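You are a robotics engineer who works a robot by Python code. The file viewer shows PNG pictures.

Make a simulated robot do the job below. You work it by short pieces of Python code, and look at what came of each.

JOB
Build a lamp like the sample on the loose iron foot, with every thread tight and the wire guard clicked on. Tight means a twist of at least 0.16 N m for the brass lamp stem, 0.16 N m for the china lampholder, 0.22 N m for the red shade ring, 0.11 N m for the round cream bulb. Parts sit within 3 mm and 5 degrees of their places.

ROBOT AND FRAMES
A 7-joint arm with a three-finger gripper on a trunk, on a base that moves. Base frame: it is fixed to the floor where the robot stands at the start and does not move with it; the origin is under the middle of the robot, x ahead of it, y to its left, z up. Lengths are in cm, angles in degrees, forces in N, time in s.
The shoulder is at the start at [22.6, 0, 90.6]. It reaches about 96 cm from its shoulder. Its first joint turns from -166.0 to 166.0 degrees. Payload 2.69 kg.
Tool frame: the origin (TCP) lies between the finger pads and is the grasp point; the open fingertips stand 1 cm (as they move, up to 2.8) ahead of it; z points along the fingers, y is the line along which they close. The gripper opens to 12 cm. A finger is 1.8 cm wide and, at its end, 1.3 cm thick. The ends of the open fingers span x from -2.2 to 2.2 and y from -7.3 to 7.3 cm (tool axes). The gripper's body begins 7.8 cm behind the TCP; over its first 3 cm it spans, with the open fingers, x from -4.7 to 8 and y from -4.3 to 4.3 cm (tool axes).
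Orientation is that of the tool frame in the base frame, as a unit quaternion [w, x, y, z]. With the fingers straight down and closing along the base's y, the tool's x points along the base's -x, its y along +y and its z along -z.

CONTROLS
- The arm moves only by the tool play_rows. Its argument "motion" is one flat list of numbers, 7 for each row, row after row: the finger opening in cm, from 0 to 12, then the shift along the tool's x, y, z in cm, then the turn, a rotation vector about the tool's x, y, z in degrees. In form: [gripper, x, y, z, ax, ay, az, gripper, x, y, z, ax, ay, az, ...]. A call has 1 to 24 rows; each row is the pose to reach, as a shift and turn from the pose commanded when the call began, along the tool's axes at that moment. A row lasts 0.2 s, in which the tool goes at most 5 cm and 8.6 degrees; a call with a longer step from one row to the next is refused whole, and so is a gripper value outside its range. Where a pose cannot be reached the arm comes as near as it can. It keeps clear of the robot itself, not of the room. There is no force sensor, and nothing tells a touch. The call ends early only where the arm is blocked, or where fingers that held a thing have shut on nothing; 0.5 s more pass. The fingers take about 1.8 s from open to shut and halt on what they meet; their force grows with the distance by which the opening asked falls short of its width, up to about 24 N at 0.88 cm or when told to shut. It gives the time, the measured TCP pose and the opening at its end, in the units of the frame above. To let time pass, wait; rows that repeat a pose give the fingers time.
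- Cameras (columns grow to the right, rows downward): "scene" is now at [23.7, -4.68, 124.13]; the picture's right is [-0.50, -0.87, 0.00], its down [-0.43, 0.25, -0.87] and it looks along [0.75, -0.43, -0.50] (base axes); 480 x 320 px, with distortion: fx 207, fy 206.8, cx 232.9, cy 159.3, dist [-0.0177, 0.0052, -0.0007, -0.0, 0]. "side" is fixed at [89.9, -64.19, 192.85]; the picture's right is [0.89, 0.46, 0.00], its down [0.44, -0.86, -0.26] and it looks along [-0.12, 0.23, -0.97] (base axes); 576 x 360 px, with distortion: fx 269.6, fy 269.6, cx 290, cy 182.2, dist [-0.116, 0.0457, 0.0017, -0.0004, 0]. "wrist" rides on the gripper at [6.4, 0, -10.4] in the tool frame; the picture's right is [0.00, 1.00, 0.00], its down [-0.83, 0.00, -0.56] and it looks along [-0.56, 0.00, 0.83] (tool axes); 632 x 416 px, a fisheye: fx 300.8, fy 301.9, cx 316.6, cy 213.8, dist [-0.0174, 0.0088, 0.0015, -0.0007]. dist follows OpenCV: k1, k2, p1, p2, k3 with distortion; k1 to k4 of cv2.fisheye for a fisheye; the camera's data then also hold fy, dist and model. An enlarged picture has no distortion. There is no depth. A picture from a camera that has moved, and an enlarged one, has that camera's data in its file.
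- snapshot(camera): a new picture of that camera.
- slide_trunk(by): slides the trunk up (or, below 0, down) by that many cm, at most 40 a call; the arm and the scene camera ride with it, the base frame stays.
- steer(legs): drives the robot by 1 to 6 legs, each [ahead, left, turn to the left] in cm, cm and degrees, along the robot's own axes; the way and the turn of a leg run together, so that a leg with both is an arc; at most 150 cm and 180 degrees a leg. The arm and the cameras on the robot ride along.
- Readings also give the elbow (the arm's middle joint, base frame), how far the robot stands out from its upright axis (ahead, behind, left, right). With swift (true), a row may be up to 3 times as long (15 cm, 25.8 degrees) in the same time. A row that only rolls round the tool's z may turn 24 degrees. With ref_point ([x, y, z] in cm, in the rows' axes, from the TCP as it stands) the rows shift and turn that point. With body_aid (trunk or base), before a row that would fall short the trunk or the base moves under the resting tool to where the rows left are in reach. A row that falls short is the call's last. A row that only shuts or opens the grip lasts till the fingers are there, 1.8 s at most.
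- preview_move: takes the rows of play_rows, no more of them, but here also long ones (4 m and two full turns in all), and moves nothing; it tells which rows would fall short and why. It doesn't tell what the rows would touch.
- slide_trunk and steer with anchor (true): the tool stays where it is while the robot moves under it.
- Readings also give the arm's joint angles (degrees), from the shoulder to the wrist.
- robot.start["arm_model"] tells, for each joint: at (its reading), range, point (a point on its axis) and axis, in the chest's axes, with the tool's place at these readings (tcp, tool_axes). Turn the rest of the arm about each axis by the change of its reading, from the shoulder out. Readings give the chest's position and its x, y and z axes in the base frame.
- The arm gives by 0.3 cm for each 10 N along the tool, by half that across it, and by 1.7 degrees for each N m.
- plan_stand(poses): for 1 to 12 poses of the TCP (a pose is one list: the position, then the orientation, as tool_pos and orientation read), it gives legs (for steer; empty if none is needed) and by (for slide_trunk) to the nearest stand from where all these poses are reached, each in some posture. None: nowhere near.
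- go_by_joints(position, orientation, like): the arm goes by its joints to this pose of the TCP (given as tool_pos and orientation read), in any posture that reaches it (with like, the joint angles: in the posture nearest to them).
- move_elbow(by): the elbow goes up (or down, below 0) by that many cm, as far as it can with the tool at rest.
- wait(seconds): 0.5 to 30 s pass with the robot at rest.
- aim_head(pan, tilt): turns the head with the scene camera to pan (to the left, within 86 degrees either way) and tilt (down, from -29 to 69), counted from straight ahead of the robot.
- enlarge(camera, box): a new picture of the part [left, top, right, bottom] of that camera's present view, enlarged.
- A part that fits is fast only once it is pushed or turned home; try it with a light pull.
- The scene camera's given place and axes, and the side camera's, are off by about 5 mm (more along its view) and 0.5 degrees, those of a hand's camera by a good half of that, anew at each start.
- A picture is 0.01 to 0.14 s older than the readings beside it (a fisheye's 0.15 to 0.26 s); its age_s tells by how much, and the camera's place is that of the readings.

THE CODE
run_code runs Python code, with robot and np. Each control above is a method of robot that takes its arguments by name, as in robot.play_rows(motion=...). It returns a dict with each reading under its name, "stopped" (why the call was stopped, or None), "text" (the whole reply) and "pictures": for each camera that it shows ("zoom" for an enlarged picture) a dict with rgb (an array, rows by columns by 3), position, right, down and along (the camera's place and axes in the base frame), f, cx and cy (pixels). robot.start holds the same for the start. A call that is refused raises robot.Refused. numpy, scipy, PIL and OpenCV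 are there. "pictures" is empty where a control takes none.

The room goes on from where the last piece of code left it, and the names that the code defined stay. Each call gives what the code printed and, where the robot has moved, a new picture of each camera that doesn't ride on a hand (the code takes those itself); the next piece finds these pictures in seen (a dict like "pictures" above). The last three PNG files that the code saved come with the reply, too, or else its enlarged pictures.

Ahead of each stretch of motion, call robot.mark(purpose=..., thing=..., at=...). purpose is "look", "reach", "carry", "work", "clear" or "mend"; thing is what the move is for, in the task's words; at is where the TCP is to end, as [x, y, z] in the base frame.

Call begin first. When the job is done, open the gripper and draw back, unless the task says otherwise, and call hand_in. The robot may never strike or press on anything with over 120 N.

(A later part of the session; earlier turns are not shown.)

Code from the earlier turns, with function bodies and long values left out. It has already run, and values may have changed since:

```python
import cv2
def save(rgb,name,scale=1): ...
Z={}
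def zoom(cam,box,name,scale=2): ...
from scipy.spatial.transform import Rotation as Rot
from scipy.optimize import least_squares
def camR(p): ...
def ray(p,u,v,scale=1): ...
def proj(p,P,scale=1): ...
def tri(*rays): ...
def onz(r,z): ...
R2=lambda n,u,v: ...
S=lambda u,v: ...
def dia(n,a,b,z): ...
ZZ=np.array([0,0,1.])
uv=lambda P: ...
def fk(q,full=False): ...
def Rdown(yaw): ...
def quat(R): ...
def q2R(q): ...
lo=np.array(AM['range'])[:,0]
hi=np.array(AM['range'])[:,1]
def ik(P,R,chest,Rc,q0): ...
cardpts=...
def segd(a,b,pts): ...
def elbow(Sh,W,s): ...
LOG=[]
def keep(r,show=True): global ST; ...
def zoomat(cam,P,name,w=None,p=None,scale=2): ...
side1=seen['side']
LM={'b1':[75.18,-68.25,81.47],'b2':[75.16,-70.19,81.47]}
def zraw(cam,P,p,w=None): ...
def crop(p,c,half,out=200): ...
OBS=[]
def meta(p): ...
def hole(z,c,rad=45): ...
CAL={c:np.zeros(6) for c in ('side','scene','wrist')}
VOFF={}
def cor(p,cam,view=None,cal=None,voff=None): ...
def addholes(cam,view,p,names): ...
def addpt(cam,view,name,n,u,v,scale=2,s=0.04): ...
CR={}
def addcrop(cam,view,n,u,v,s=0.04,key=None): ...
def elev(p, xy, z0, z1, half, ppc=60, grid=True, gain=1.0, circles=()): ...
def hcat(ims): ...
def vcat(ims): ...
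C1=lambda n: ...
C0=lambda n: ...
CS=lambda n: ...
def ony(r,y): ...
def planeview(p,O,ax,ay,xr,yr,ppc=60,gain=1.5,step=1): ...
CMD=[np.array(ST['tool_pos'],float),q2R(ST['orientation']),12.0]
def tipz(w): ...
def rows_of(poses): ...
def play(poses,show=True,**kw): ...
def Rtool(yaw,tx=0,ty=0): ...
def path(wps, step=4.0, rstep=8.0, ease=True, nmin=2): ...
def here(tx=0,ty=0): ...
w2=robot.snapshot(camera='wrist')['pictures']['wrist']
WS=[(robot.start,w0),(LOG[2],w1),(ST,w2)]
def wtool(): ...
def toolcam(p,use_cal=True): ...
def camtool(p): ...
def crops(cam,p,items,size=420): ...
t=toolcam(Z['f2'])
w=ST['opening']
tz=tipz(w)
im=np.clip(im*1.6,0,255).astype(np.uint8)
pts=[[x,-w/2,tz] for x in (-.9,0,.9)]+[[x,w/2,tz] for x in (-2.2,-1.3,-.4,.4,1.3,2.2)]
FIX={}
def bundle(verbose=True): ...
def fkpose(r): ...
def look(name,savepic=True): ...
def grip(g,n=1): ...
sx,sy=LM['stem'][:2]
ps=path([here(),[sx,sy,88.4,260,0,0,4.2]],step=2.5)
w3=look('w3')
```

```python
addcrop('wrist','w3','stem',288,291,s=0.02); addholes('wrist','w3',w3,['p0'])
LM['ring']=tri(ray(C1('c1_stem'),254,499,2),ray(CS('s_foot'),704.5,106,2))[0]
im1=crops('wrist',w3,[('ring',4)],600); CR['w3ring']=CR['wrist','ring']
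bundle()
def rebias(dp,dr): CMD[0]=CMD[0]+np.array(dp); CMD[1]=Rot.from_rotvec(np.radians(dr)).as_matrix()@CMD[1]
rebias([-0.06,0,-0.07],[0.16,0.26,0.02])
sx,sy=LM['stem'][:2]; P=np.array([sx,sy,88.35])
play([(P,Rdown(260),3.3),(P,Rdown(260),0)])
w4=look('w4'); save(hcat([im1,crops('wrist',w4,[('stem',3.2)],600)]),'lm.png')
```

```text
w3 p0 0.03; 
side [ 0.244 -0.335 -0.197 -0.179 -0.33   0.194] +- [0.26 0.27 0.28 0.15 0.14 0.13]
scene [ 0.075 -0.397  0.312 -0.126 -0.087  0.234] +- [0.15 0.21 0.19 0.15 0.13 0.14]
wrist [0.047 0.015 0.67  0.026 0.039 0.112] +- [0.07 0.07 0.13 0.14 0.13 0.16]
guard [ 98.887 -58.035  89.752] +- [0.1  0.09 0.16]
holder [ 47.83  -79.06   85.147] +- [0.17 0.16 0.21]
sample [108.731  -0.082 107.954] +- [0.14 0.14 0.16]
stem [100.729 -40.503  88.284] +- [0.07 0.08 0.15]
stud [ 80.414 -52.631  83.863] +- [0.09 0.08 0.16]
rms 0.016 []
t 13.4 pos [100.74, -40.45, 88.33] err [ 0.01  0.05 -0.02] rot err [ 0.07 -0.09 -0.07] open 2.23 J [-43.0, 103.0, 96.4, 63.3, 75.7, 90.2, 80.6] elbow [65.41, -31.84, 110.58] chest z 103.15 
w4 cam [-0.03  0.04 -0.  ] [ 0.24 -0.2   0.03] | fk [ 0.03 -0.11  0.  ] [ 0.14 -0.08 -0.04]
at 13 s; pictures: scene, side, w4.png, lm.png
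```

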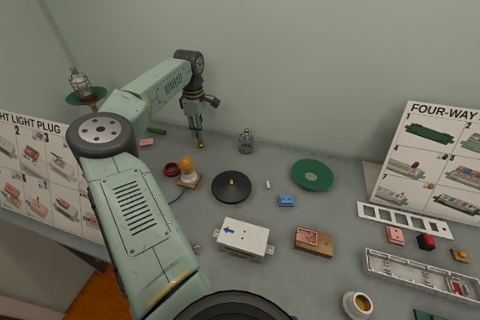

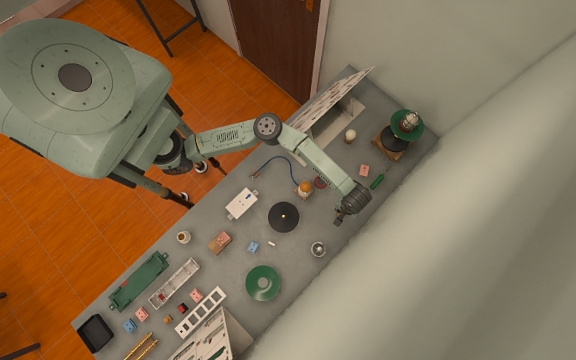

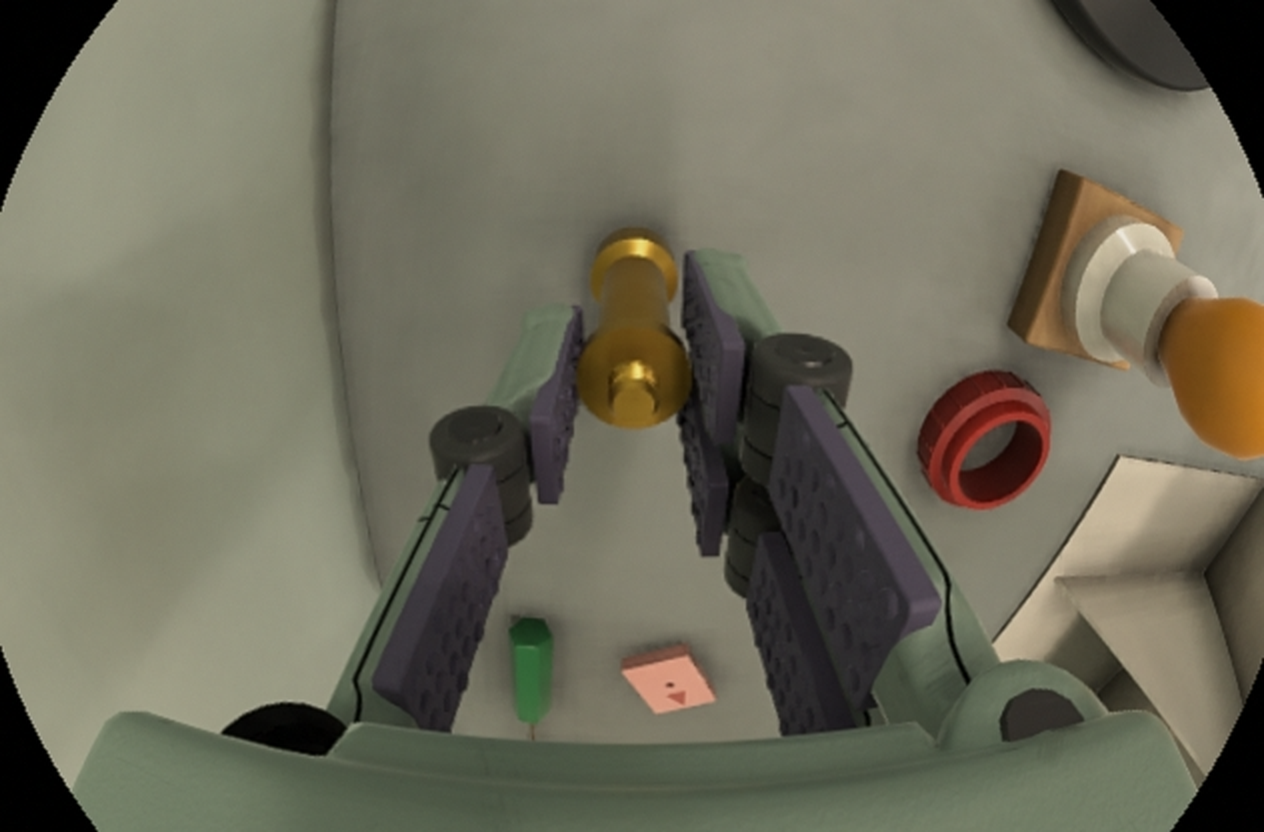

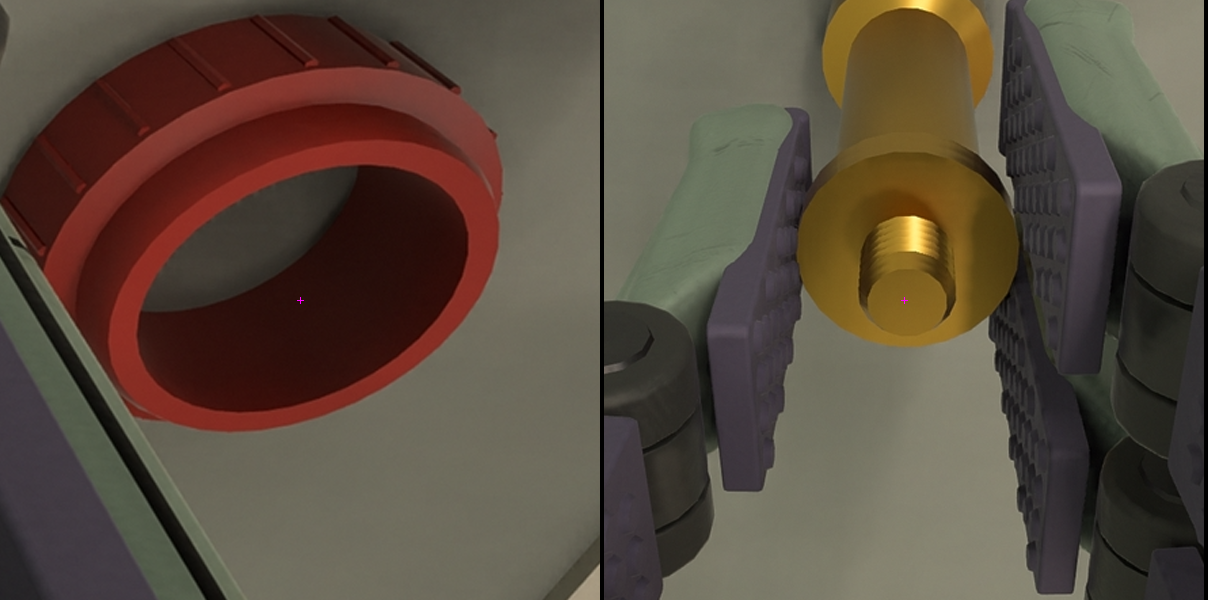

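```python
fx,fy=LM['stud'][:2]
robot.mark(purpose='carry',thing='brass lamp stem',at=[float(fx),float(fy),92.0])
wp=[here(),[sx-0.3,sy-0.2,92,262,0,0,0],[sx-7,sy-4.5,97.5,330,0,0,0],[fx,fy,96.8,462,0,0,0]]
try: ps=path(wp,rstep=18); print(len(ps)); r=play(ps)
except robot.Refused as e:
    print(e); ps=path(wp,rstep=8.4); print(len(ps)); r=play(ps)
YAW=462; print(r['text'])
w5=look('w5'); zoomat('scene',[fx,fy,86.5],'c_a'); zoomat('wrist',[fx,fy,87.5],'w5z',w=120)
```

```text
14
row 3 steps farther than a row can; nothing moved
27
t 14.6 pos [98.25, -42.09, 95.52] err [16.16  9.64 -1.51] rot err [   0.11   -0.12 -163.53] open 0.0 J [-45.3, 110.9, 94.8, 67.6, 68.9, 93.4, 55.9] elbow [63.78, -31.71, 115.74] chest z 102.94 stopped in row 5: the held thing left the tool; the commanded pose is now the measured one
time_s: 14.6
tool_pos: [98.25, -42.09, 95.52]
orientation: [0.0, 0.778, -0.629, 0.001]
opening: 0.0
joint angles: [-45.3, 110.9, 94.8, 67.6, 68.9, 93.4, 55.9]
elbow: [63.78, -31.71, 115.74]
joints allow a turn about the tool's z of: [110.0, -230.0]
trunk travel left (down, up): [-60.7, 0.6]
robot x, y, heading: [15.23, -53.02, 0.4]
stands out: [88.0, 30.6, 30.6, 30.6]
chest position: [27.48, -53.35, 102.94]
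chest axes: [[1.0, 0.0029, 0.0003], [-0.0029, 1.0, 0.0], [-0.0003, 0.0, 1.0]]
head pan, tilt: [-0.1, 45.0]
stopped in row 5: the held thing left the tool; the commanded pose is now the measured one
Traceback (most recent call last):
  File "code27", line 7, in <module>
    print(e); ps=path(wp,rstep=8.4); print(len(ps)); r=play(ps)
                                                       ~~~~^^^^
  File "code21", line 19, in play
    if r['stopped']: print(r['text']); raise RuntimeError('stopped')
                                       ^^^^^^^^^^^^^^^^^^^^^^^^^^^^^
RuntimeError: stopped
at 15 s; pictures: scene, side
```

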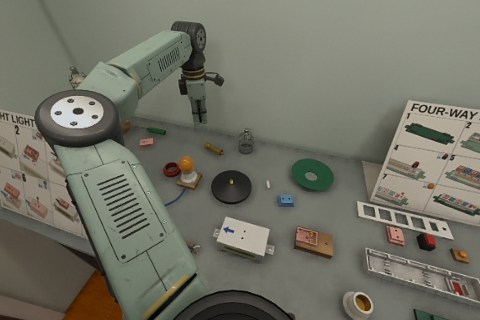

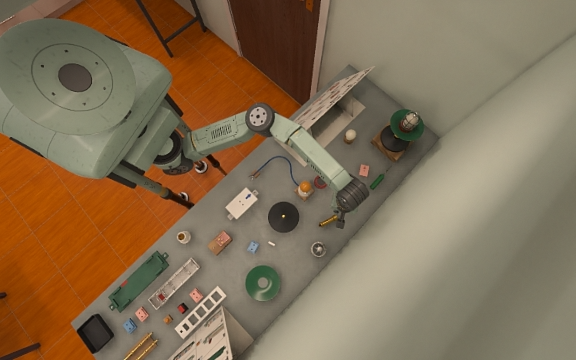

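```python
CMD[:]=[np.array(ST['tool_pos'],float),q2R(ST['orientation']),0.0]
YAW=float(np.degrees(np.arctan2(CMD[1][1,0],CMD[1][0,0]))%360); print(YAW)
w5=look('w5'); zoomat('scene',[96,-44,81],'c_a'); zoomat('side',[96,-44,81],'s_a')
```

```text
282.090023429025
w5 cam [ 0.01 -0.07  0.03] [ 0.03 -0.06 -0.02] | fk [-0.02 -0.02  0.03] [-0.   -0.17  0.08]
at 16 s; pictures: w5.png, c_a.png, s_a.png
```

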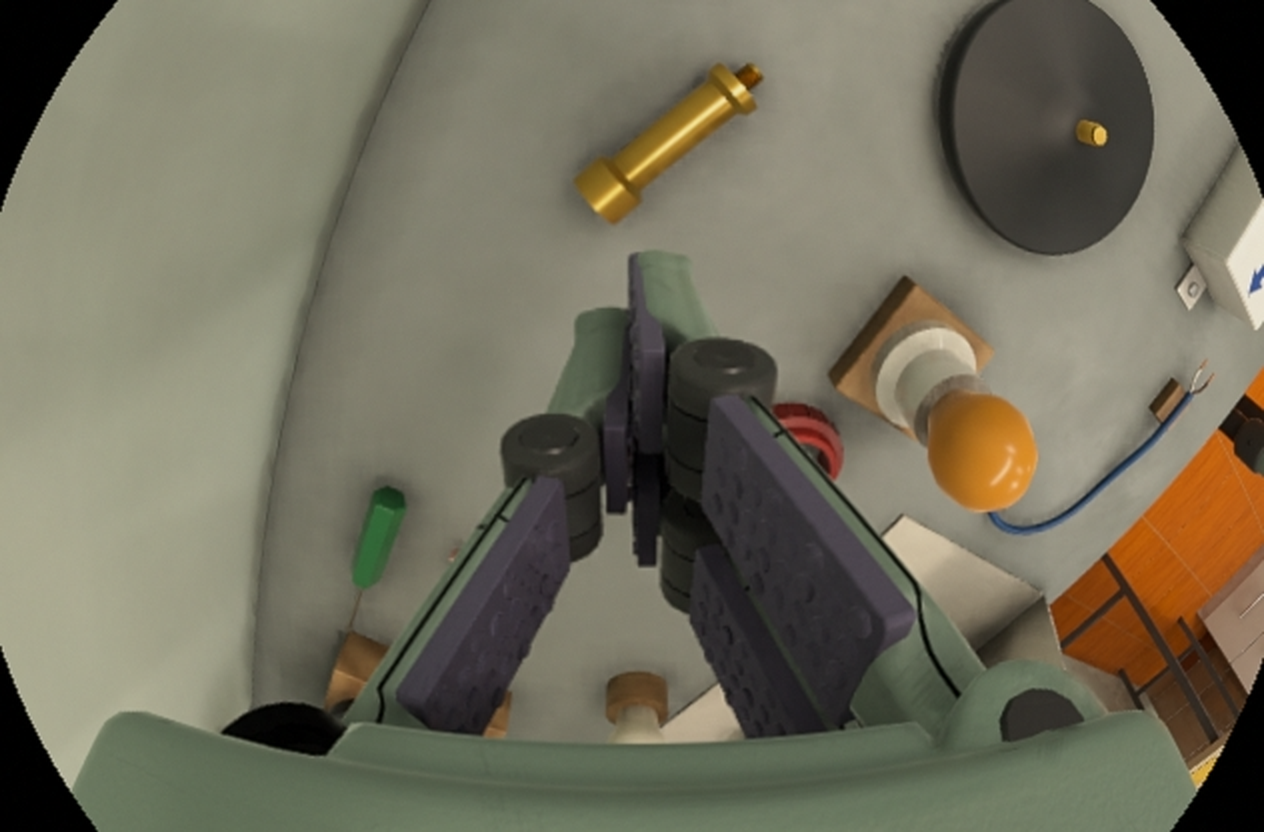

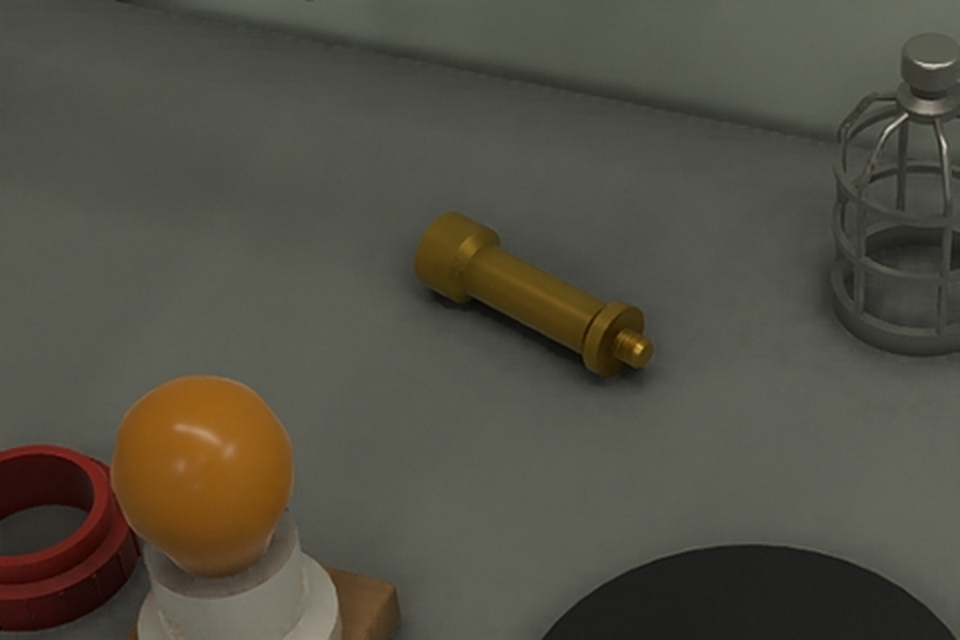

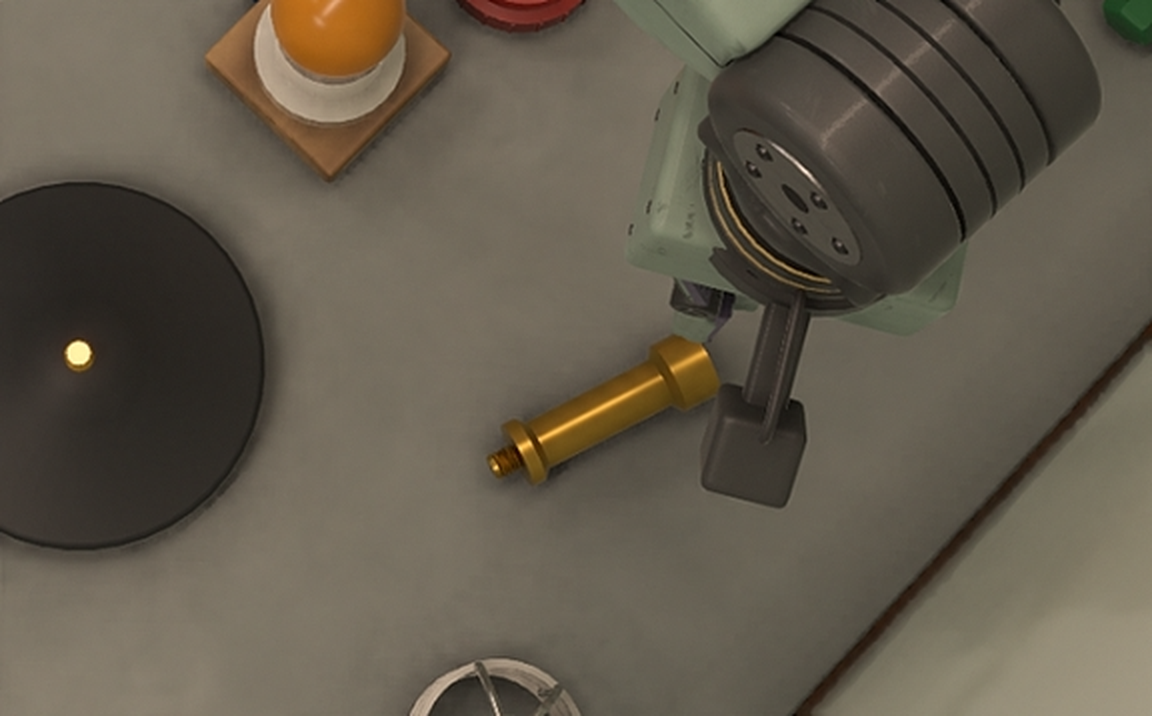

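```python
print([p[0].round(2).tolist() for p in ps[:6]])
w5=look('w5',False); print(robot.snapshot(camera='side')['text'])
sc2=robot.snapshot(camera='scene')['pictures']['scene']; print(sc2['position'])
LM['lying']=np.array([96.8,-45.8,81.1])
zw=zraw('wrist',LM['lying'],w5,w=150); zs=zraw('side',LM['lying'],side1); zc=zraw('scene',LM['lying'],sc2)
ims=[planeview(cor(z,c),[0,0,81.1],[1,0,0],[0,-1,0],(92,102),(40,51),ppc=45,gain=1.2) for z,c in ((zw,'wrist'),(zs,'side'),(zc,'scene'))]
save(hcat(ims),'ly.png')
save(crops('wrist',w5,[('stud',1.6)],600),'lm.png')
```

```text
[[100.62, -40.58, 90.12], [100.0, -40.98, 93.14], [99.14, -41.55, 94.6], [98.33, -42.08, 95.51], [97.55, -42.59, 96.16], [96.77, -43.09, 96.65]]
w5 cam [ 0.01 -0.07  0.03] [ 0.03 -0.06 -0.02] | fk [-0.02 -0.02  0.03] [-0.   -0.17  0.08]
taken
[ 38.93 -53.27 134.17]
at 16 s; pictures: ly.png, lm.png
```

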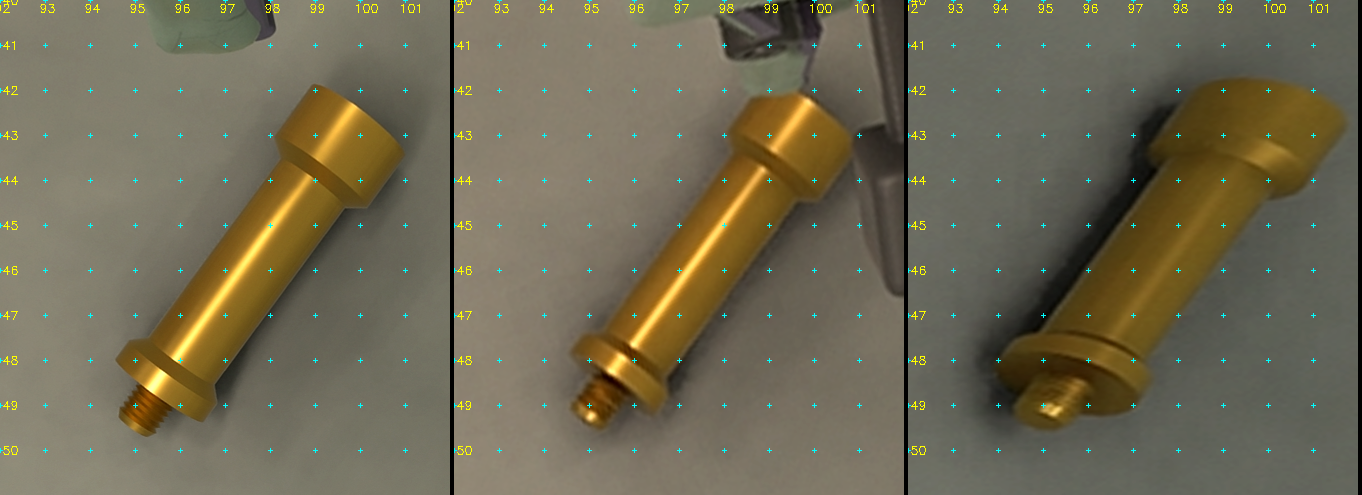

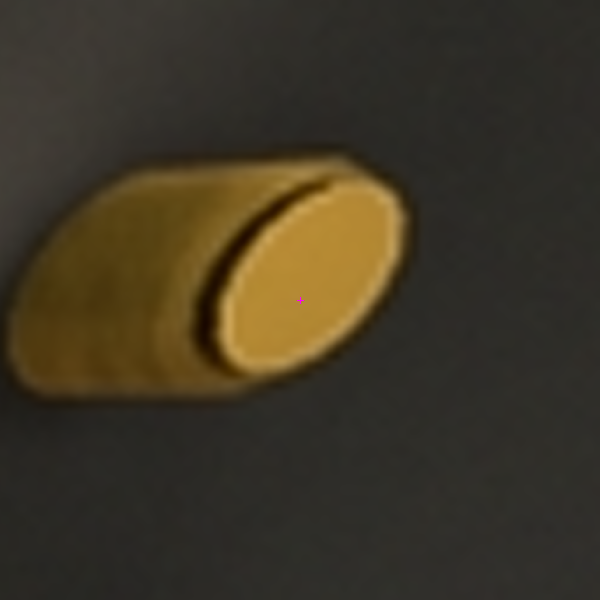

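```python
addcrop('wrist','w5','stud',312,277,s=0.03); bundle()
def swivel(r):
    Sh=np.array(r['chest position'])+[10,0,0]; W=np.array(r['tool_pos'])-23.5*q2R(r['orientation'])[:,2]; E=np.array(r['elbow'])
    n=(W-Sh)/np.linalg.norm(W-Sh);up=ZZ-n*n[2];up/=np.linalg.norm(up);left=np.cross(up,n); return np.degrees(np.arctan2((E-Sh)@left,(E-Sh)@up))
print([round(swivel(r)) for r in LOG])
def iks(P,R,sw,q0):
    chest=np.array(ST['chest position']);Sh=chest+[10,0,0];W=np.array(P)-23.53*R[:,2];E=elbow(Sh,W,sw)
    if E is None: return None,None,None
    def f(q):
        T,RT,pts=fk(q,True); return np.r_[T+chest-P,30*Rot.from_matrix(RT.T@R).as_rotvec(),0.1*(pts[3]+chest-E)]
    s=least_squares(f,q0); return s.x,E,W
def trace(poses,sw=80,every=3,q=None):
    q=np.array(ST['joint angles']) if q is None else q
    for i,(P,R,g) in enumerate(poses):
        q,E,W=iks(np.array(P),R,sw,q)
        if i%every==0 or i==len(poses)-1:
            Sh=np.array(ST['chest position'])+[10,0,0]
            print(i,np.round(P,1),q.round(0),'LIM' if np.any((q<lo)|(q>hi)) else '','E',E.round(0),'W',W.round(0),'card',round(min(segd(uv(Sh),uv(E),cardpts),segd(uv(E),uv(W),cardpts),segd(uv(W),uv(np.array(P)),cardpts)),1))
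    return q
print(Rtool(233.8,0,-15),Rtool(233.8,0,75))
G=np.array([97.37,-46.21,82.6]); fx,fy=LM['stud'][:2]
for yaw0,t0,yaw1,t1 in ((233.8,-15,340,75),(413.8,15,520,-75)):
    print('---',yaw0)
    ps=path([here(),list(G)+[yaw0,0,t0,4]])+path([list(G)+[yaw0,0,t0,4],[94,-47,93,yaw0+30,0,t0*0.3,0],[88,-50,96,yaw1-20,0,t1*.5,0],[fx,fy,92,yaw1,0,t1,0],[fx,fy,88,yaw1,0,t1,0],[fx,fy,88,yaw1-45,0,t1,0]])
    trace(ps)
```

```text
side [ 0.231 -0.327 -0.183 -0.19  -0.312  0.172] +- [0.26 0.27 0.28 0.14 0.14 0.13]
scene [ 0.103 -0.403  0.35  -0.105 -0.104  0.229] +- [0.15 0.2  0.19 0.15 0.13 0.14]
wrist [ 0.032  0.016  0.694 -0.017  0.031  0.111] +- [0.07 0.07 0.12 0.13 0.12 0.15]
guard [ 98.919 -58.044  89.77 ] +- [0.1  0.09 0.15]
holder [ 47.885 -79.077  85.147] +- [0.16 0.16 0.18]
sample [108.737  -0.102 107.97 ] +- [0.14 0.13 0.16]
stem [100.75  -40.514  88.309] +- [0.06 0.07 0.14]
stud [ 80.455 -52.65   83.871] +- [0.08 0.07 0.13]
rms 0.016 []
[87, 87, 87, 79, 78, 79, 74]
[[-0.57  -0.807  0.153]
 [-0.779  0.591  0.209]
 [-0.259  0.    -0.966]] [[-0.153 -0.807 -0.57 ]
 [-0.209  0.591 -0.779]
 [ 0.966  0.    -0.259]]
--- 233.8
0 [ 98.2 -42.4  94.6] [-45. 107.  90.  68.  75.  96.  57.]  E [ 64. -31. 113.] W [ 98. -43. 118.] card 10.9
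3 [ 97.8 -44.3  88.7] [-45. 103.  92.  78.  84.  93.  71.]  E [ 65. -31. 111.] W [ 97. -47. 112.] card 9.1
6 [ 97.4 -46.   83.3] [-46.  99.  95.  88.  95.  87.  82.]  E [ 65. -30. 108.] W [ 94. -51. 106.] card 8.1
9 [ 96.2 -46.4  87. ] [-46. 102.  92.  87.  90.  91.  76.]  E [ 64. -30. 110.] W [ 94. -51. 110.] card 9.1
12 [ 93.8 -47.1  93.2] [-49. 107.  88.  84.  76.  95.  58.]  E [ 63. -30. 113.] W [ 94. -48. 117.] card 11.4
15 [ 91.9 -47.9  94.8] [-56. 108.  86.  89.  67.  88.  39.]  E [ 60. -27. 114.] W [ 91. -45. 118.] card 11.8
18 [ 90.2 -48.9  95.7] [-67. 108.  83. 101.  64.  72.  20.]  E [ 54. -23. 114.] W [ 85. -42. 117.] card 12.1
21 [ 87.7 -50.1  96. ] [-81. 106.  81. 120.  73.  50.  -2.]  E [ 47. -20. 113.] W [ 76. -41. 114.] card 12.8
24 [ 83.7 -51.6  95. ] [-93. 102.  86. 141. 117.  31. -44.]  E [ 39. -18. 111.] W [ 66. -42. 107.] card 16.9
27 [ 80.5 -52.7  89. ] [-95.  95. 111. 152. 189.  37. -93.] LIM E [ 38. -17. 105.] W [ 59. -45.  95.] card 19.3
30 [ 80.5 -52.7  88. ] [ -99.   93.  109.  139.  273.   -0. -171.] LIM E [ 35. -17. 104.] W [ 63. -38.  94.] card 12.6
33 [ 80.5 -52.7  88. ] [ -94.   93.  106.  125.  372.   30. -267.] LIM E [ 39. -17. 104.] W [ 70. -33.  94.] card 5.7
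34 [ 80.5 -52.7  88. ] [ -93.   93.  106.  123.  372.   33. -266.] LIM E [ 39. -17. 104.] W [ 71. -32.  94.] card 4.9
--- 413.8
0 [ 98.2 -42.2  95.2] [-46. 107.  90.  68.  73.  96.  51.]  E [ 64. -31. 114.] W [ 98. -42. 119.] card 11.0
3 [ 98.1 -42.9  93. ] [-48. 106.  91.  72.  73.  92.  28.]  E [ 63. -30. 113.] W [ 97. -42. 117.] card 9.8
6 [ 97.9 -43.6  90.8] [-50. 105.  91.  78.  75.  87.   2.]  E [ 63. -29. 112.] W [ 96. -42. 114.] card 8.7
9 [ 97.8 -44.3  88.6] [-52. 103.  92.  83.  80.  83. -25.]  E [ 62. -28. 111.] W [ 94. -44. 112.] card 7.9
12 [ 97.6 -45.   86.3] [-51. 102.  93.  88.  87.  81. -53.]  E [ 62. -28. 110.] W [ 93. -46. 109.] card 7.6
15 [ 97.5 -45.7  84.1] [-49. 100.  94.  90.  93.  83. -80.]  E [ 63. -29. 109.] W [ 93. -49. 107.] card 7.8
18 [ 97.4 -46.2  82.6] [-46.  99.  95.  89.  96.  86. -96.]  E [ 65. -30. 108.] W [ 94. -51. 105.] card 8.0
21 [ 95.4 -46.6  90. ] [ -47.  104.   90.   86.   85.   94. -110.]  E [ 64. -30. 112.] W [ 94. -50. 113.] card 10.2
24 [ 93.1 -47.3  93.8] [ -51.  107.   87.   85.   73.   94. -129.]  E [ 62. -29. 114.] W [ 93. -47. 117.] card 11.6
27 [ 91.3 -48.2  95.1] [ -59.  108.   85.   92.   65.   83. -147.]  E [ 58. -26. 114.] W [ 89. -44. 118.] card 11.9
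30 [ 89.5 -49.3  95.9] [ -71.  108.   82.  107.   65.   65. -167.]  E [ 52. -22. 114.] W [ 82. -41. 117.] card 12.2
33 [ 86.5 -50.6  95.8] [ -85.  105.   82.  127.   82.   42. -192.] LIM E [ 44. -19. 113.] W [ 73. -41. 112.] card 13.6
36 [ 82.2 -52.1  94.3] [ -96.  100.   91.  148.  145.   30. -247.] LIM E [ 38. -18. 109.] W [ 62. -43. 104.] card 18.8
39 [ 80.5 -52.7  88. ] [ -97.   94.  112.  148.  192.   26. -272.] LIM E [ 36. -17. 104.] W [ 60. -43.  94.] card 17.7
42 [ 80.5 -52.7  88. ] [ -98.   93.  108.  134.  373.   12. -450.] LIM E [ 36. -17. 104.] W [ 66. -35.  94.] card 9.9
45 [ 80.5 -52.7  88. ] [ -93.   93.  106.  123.  372.   33. -446.] LIM E [ 39. -17. 104.] W [ 71. -32.  94.] card 4.9
at 16 s; pictures: none, as the robot has not moved
```

```python
Rg=Rtool(233.8,0,-15); GA=np.array([97.51,-46.06,81.07]); G=GA-2.15*Rg[:,2]; print(G)
def upose(yaw,zb,xy=None):
    R=Rtool(yaw,0,75); xy=(fx,fy) if xy is None else xy
    return list(np.array([xy[0],xy[1],zb+4.25])-2.15*R[:,2])+[yaw,0,75,0]
for y1 in (225,305,312,320,328,335):
    wp=[list(G)+[233.8,0,-15,0],list(G+[-.3,0,5])+[235,0,-13,0],[91,-49,93,(233.8+y1)/2,0,25,0],upose(y1,86.5),upose(y1,83.2)]
    ps=path(wp); k=int(np.ceil(len(ps)/22)); sub=[(G,Rg,0)]+ps[::k]+[ps[-1]]
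    print(y1,len(ps),robot.preview_move(motion=rows_of(sub[:24]))['text'])
for y1 in (310,320,330):
  for sw in (80,100,115):
    u=upose(y1,83.2); q,E,W=iks(np.array(u[:3]),Rtool(*u[3:6]),sw,np.array([-95,90,100,130,90,30,0.])); print(y1,sw,q.round(0),E.round(0),W.round(0),round(segd(uv(E),uv(W),cardpts),1))
```

```text
[ 97.181 -46.509  83.147]
225 15 every row is in reach
305 18 every row is in reach
312 19 every row is in reach
320 20 every row is in reach
328 20 would fall short: row 19, 20 (row 19: joint 4 at its end (1 is at the shoulder); short by 0.3 cm and 1.0 degrees; another posture of the arm reaches the last pose; with body_aid the robot looks for a place from which the rows are in reach)
335 21 would fall short: row 20, 21, 22, 23 (row 20: joint 4 at its end (1 is at the shoulder); short by 1.7 cm and 7.0 degrees; the last pose is in reach with the trunk moved by -25.0 cm; with body_aid the robot looks for a place from which the rows are in reach)
310 80 [-101.   93.  108.  134.   13.   16.   91.] [ 34. -17. 104.] [ 65. -34.  94.] 8.9
310 100 [-106.   75.  100.  134.   59.   27.   50.] [ 31. -19.  93.] [ 65. -34.  94.] 9.0
310 115 [-108.   62.   95.  134.   74.   40.   40.] [ 31. -22.  86.] [ 65. -34.  94.] 9.0
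320 80 [-103.   93.  109.  141.   34.    1.   69.] [ 32. -18. 104.] [ 61. -37.  94.] 13.0
320 100 [-109.   75.  103.  141.   91.   19.   19.] [ 30. -19.  93.] [ 61. -37.  94.] 13.0
320 115 [-112.   61.   99.  141.   95.   34.   20.] [ 29. -23.  85.] [ 61. -37.  94.] 13.0
330 80 [-103.   94.  111.  148.  192.   16.  -90.] [ 33. -17. 104.] [ 59. -40.  94.] 17.0
330 100 [-109.   76.  106.  148.  139.   21.  -29.] [ 29. -20.  93.] [ 59. -40.  94.] 17.1
330 115 [-113.   62.  104.  148.  124.   32.   -8.] [ 28. -23.  85.] [ 59. -40.  94.] 17.3
at 16 s; pictures: scene, side
```

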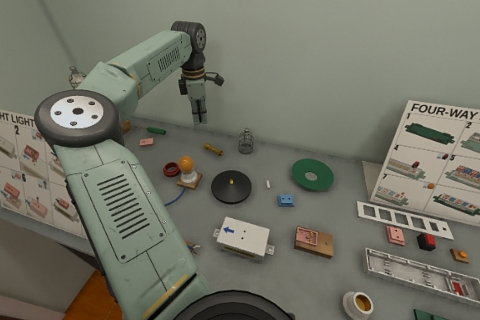

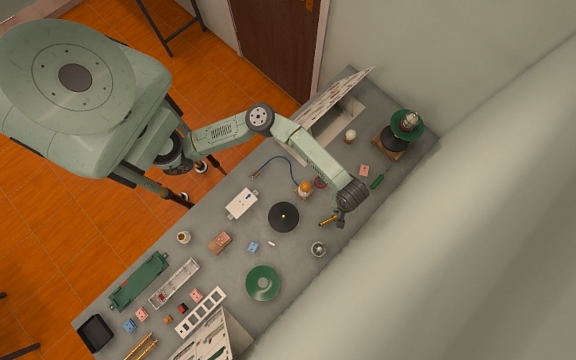

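```python
robot.mark(purpose='mend',thing='brass lamp stem',at=[float(a) for a in G])
ps=path([here(),list(G+[0,0.3,5])+[240,0,-14,4.5],list(G)+[233.8,0,-15,4.5]],step=3)
play(ps); YAW=233.8
w6=look('w6'); zoomat('scene',G,'c_a')
z=zraw('wrist',GA,w6,w=260); t=toolcam(z); zt_=np.array([0,0,2.15]); ax=Rg.T@np.array([np.cos(np.radians(233.8)),np.sin(np.radians(233.8)),0])
save(planeview(t,zt_,[0,1,0],-ax,(-5,5),(-6,6),ppc=60,gain=1.2),'ly.png')
```

```text
t 17.6 pos [97.22, -46.51, 83.27] err [ 0.04 -0.    0.12] rot err [ 0.    0.07 -0.3 ] open 4.53 J [-45.2, 105.8, 102.0, 89.2, 88.8, 80.2, 83.1] elbow [64.45, -30.99, 112.07] chest z 102.95 
w6 cam [-0.04  0.06  0.03] [ 0.03  0.09 -0.26] | fk [-0.   -0.07  0.08] [-0.03  0.1  -0.22]
at 18 s; pictures: scene, side, w6.png, c_a.png, ly.png
```

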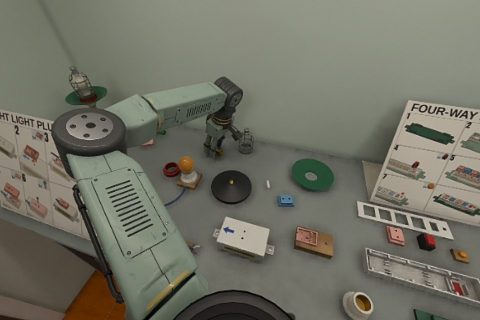

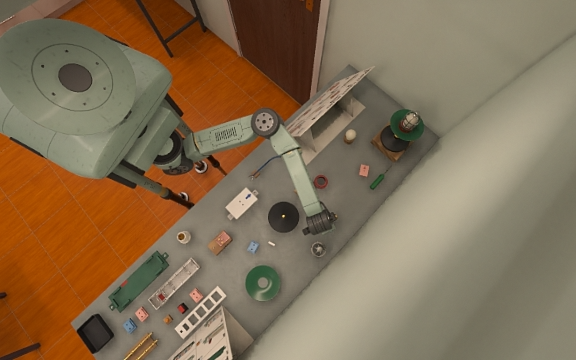

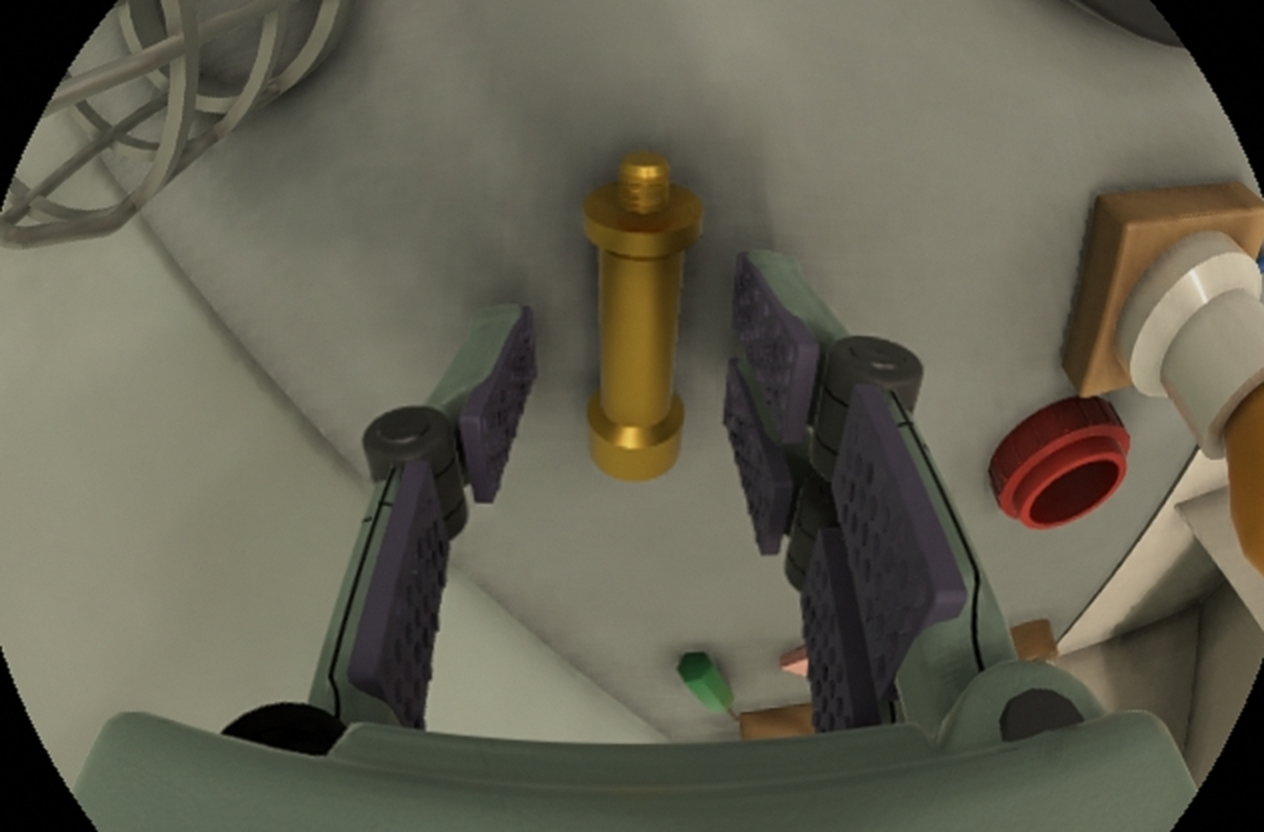

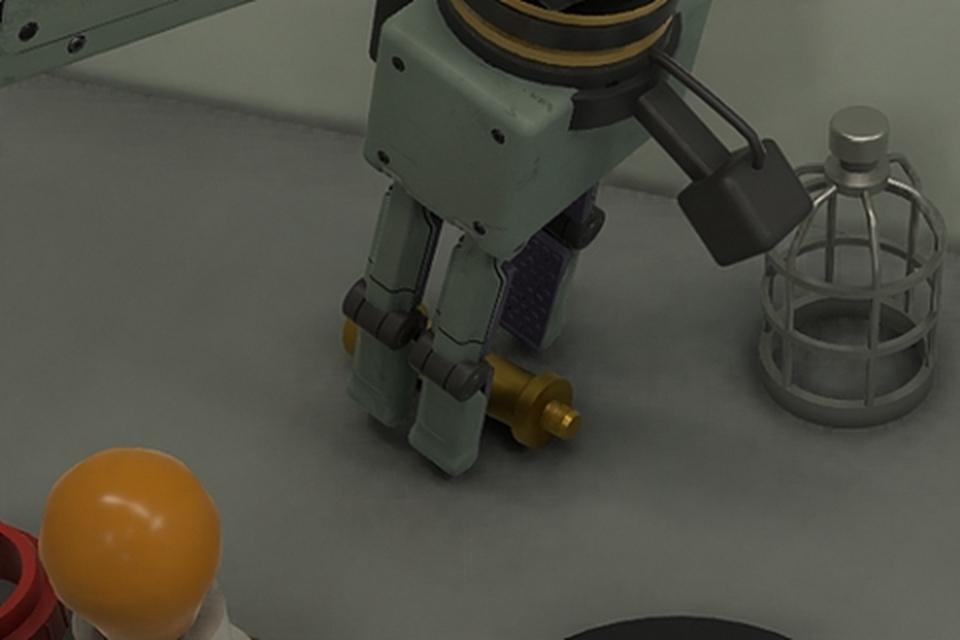

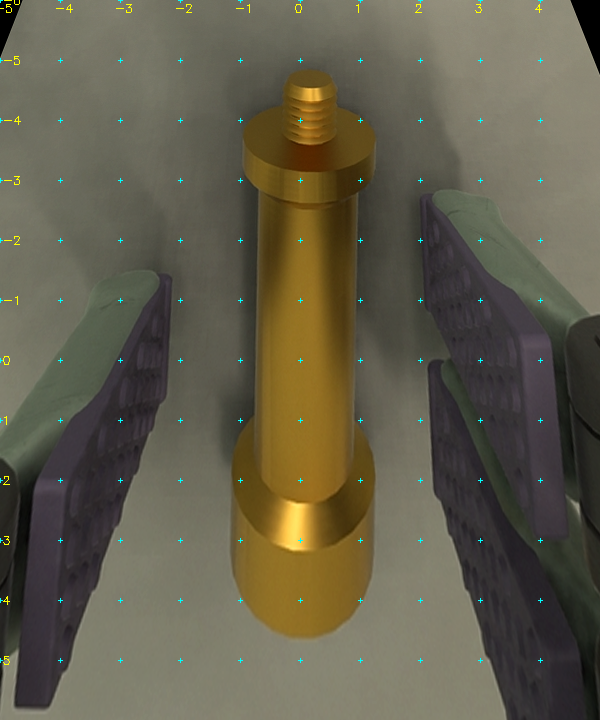

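```python
P=G+0.08*Rg[:,1]-0.08*ZZ+0.1*Rg[:,0]*[1,1,0]
play([(P,Rg,3.4),(P,Rg,0),(P,Rg,0),(P,Rg,0),(P,Rg,0)])
w7=look('w7'); zoomat('scene',G,'c_a')
z=zraw('wrist',GA,w7,w=260); t=toolcam(z)
save(planeview(t,zt_,[0,1,0],-ax,(-5,5),(-6,6),ppc=60,gain=1.2),'ly.png')
```

```text
t 19.3 pos [96.99, -46.5, 83.24] err [-0.07  0.04  0.17] rot err [ 0.29  0.21 -0.16] open 1.83 J [-45.2, 105.9, 102.2, 89.5, 88.9, 80.4, 82.8] elbow [64.55, -30.73, 112.08] chest z 102.95 
w7 cam [-0.07  0.11  0.24] [ 0.31  0.17 -0.13] | fk [-0.09  0.03  0.09] [ 0.35  0.26 -0.12]
at 19 s; pictures: scene, side, w7.png, c_a.png, ly.png
```

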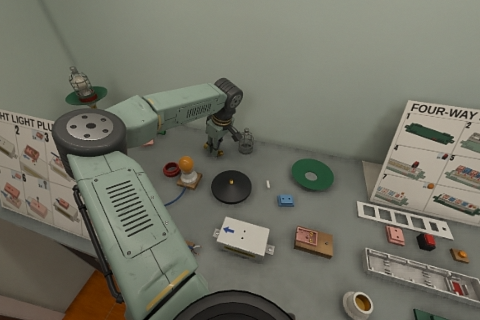

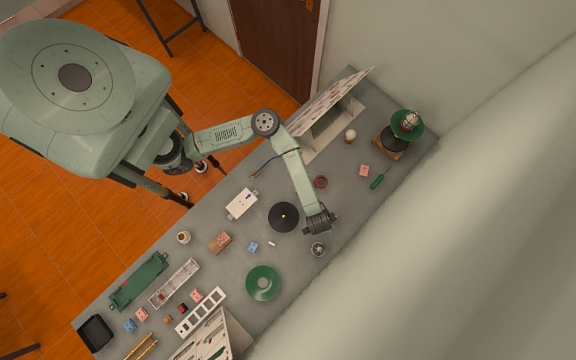

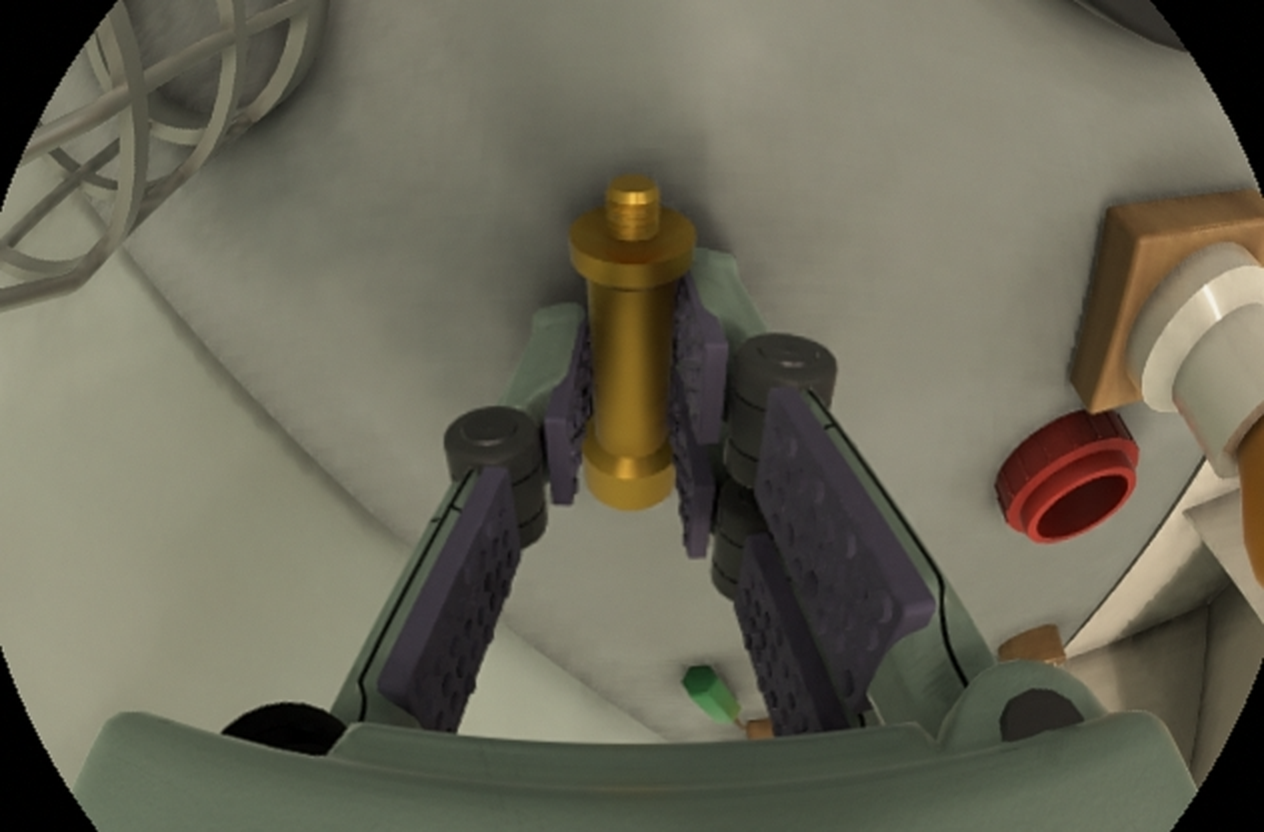

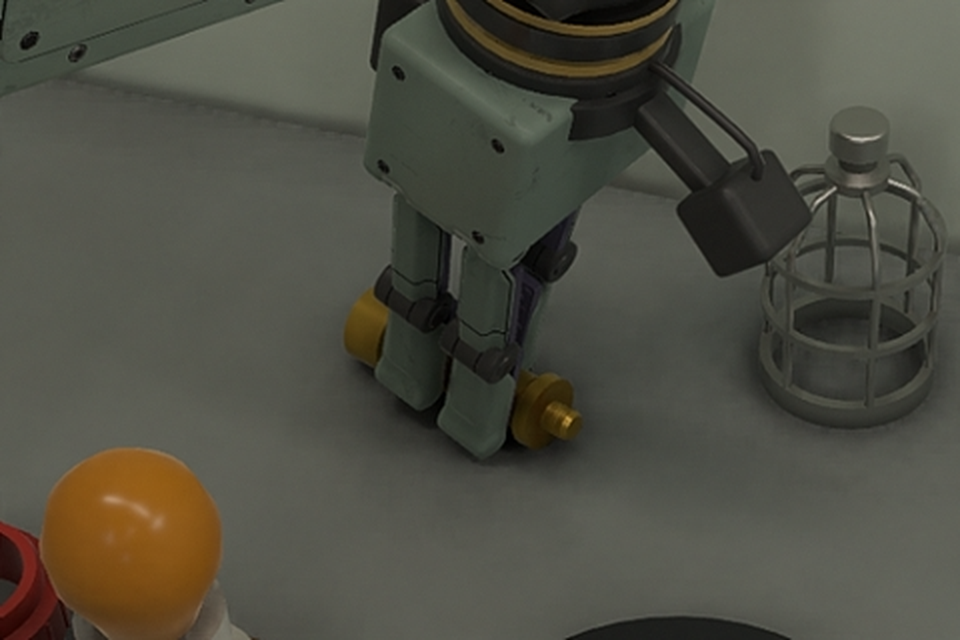

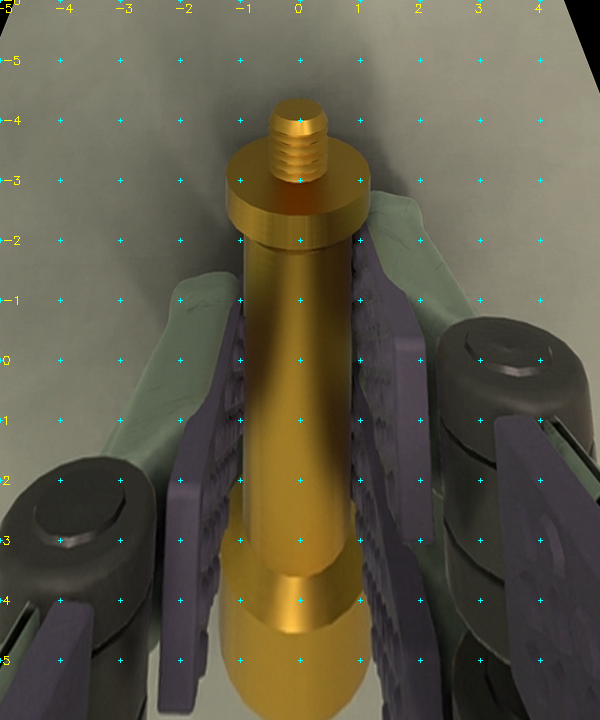

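```python
OBS[:]=[o for o in OBS if o[1]!='w2']; bundle(); print(VOFF)
fx,fy=LM['stud'][:2]
def hold(ps,n=2): return ps+[ps[-1]]*n
ps=[(CMD[0]+ZZ*d,Rg,0) for d in (0.3,0.8,1.5,2.3,2.8,3.0,3.0)]
play(ps)
w8=look('w8'); zoomat('scene',G,'c_a')
z=zraw('wrist',GA+ZZ*3,w8,w=260); t=toolcam(z)
save(planeview(t,zt_,[0,1,0],-ax,(-5,5),(-6,7),ppc=60,gain=1.2),'ly.png')
```

```text
side [ 0.258 -0.285 -0.227 -0.173 -0.321  0.172] +- [0.27 0.27 0.28 0.15 0.14 0.13]
scene [ 0.123 -0.417  0.337 -0.108 -0.116  0.246] +- [0.15 0.2  0.19 0.15 0.13 0.14]
wrist [ 0.02   0.01   0.691 -0.03   0.026  0.131] +- [0.07 0.07 0.13 0.13 0.12 0.15]
guard [ 98.942 -58.057  89.767] +- [0.1  0.09 0.15]
holder [ 47.886 -79.096  85.132] +- [0.16 0.16 0.18]
sample [108.764  -0.103 107.995] +- [0.14 0.14 0.17]
stem [100.788 -40.521  88.301] +- [0.07 0.07 0.14]
stud [ 80.468 -52.657  83.87 ] +- [0.08 0.07 0.13]
rms 0.015 []
{'c0': array([-0.006,  0.004,  0.01 , -0.012, -0.038,  0.013]), 'c1': array([ 0.008, -0.01 , -0.009,  0.005,  0.03 ,  0.002]), 'w1': array([-0.015, -0.018,  0.001,  0.02 ,  0.016, -0.005]), 'w2': array([-0.028, -0.006, -0.011, -0.013,  0.027, -0.053]), 'tool': array([ 0.019,  0.003,  0.002, -0.002,  0.02 ,  0.   ]), 'w3': array([-0.003,  0.009,  0.001, -0.009, -0.024,  0.017]), 'w5': array([ 0.   ,  0.008,  0.005, -0.014, -0.007,  0.01 ])}
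t 20.9 pos [97.13, -46.58, 86.16] err [ 0.07 -0.04  0.09] rot err [ 0.12 -0.02  0.06] open 1.83 J [-45.6, 108.0, 100.1, 89.0, 86.8, 82.2, 83.7] elbow [63.81, -30.89, 113.67] chest z 102.94 
w8 cam [-0.03 -0.08 -0.  ] [ 0.13 -0.07  0.04] | fk [ 0.01 -0.   -0.03] [0.17 0.02 0.12]
at 21 s; pictures: scene, side, w8.png, c_a.png, ly.png
```

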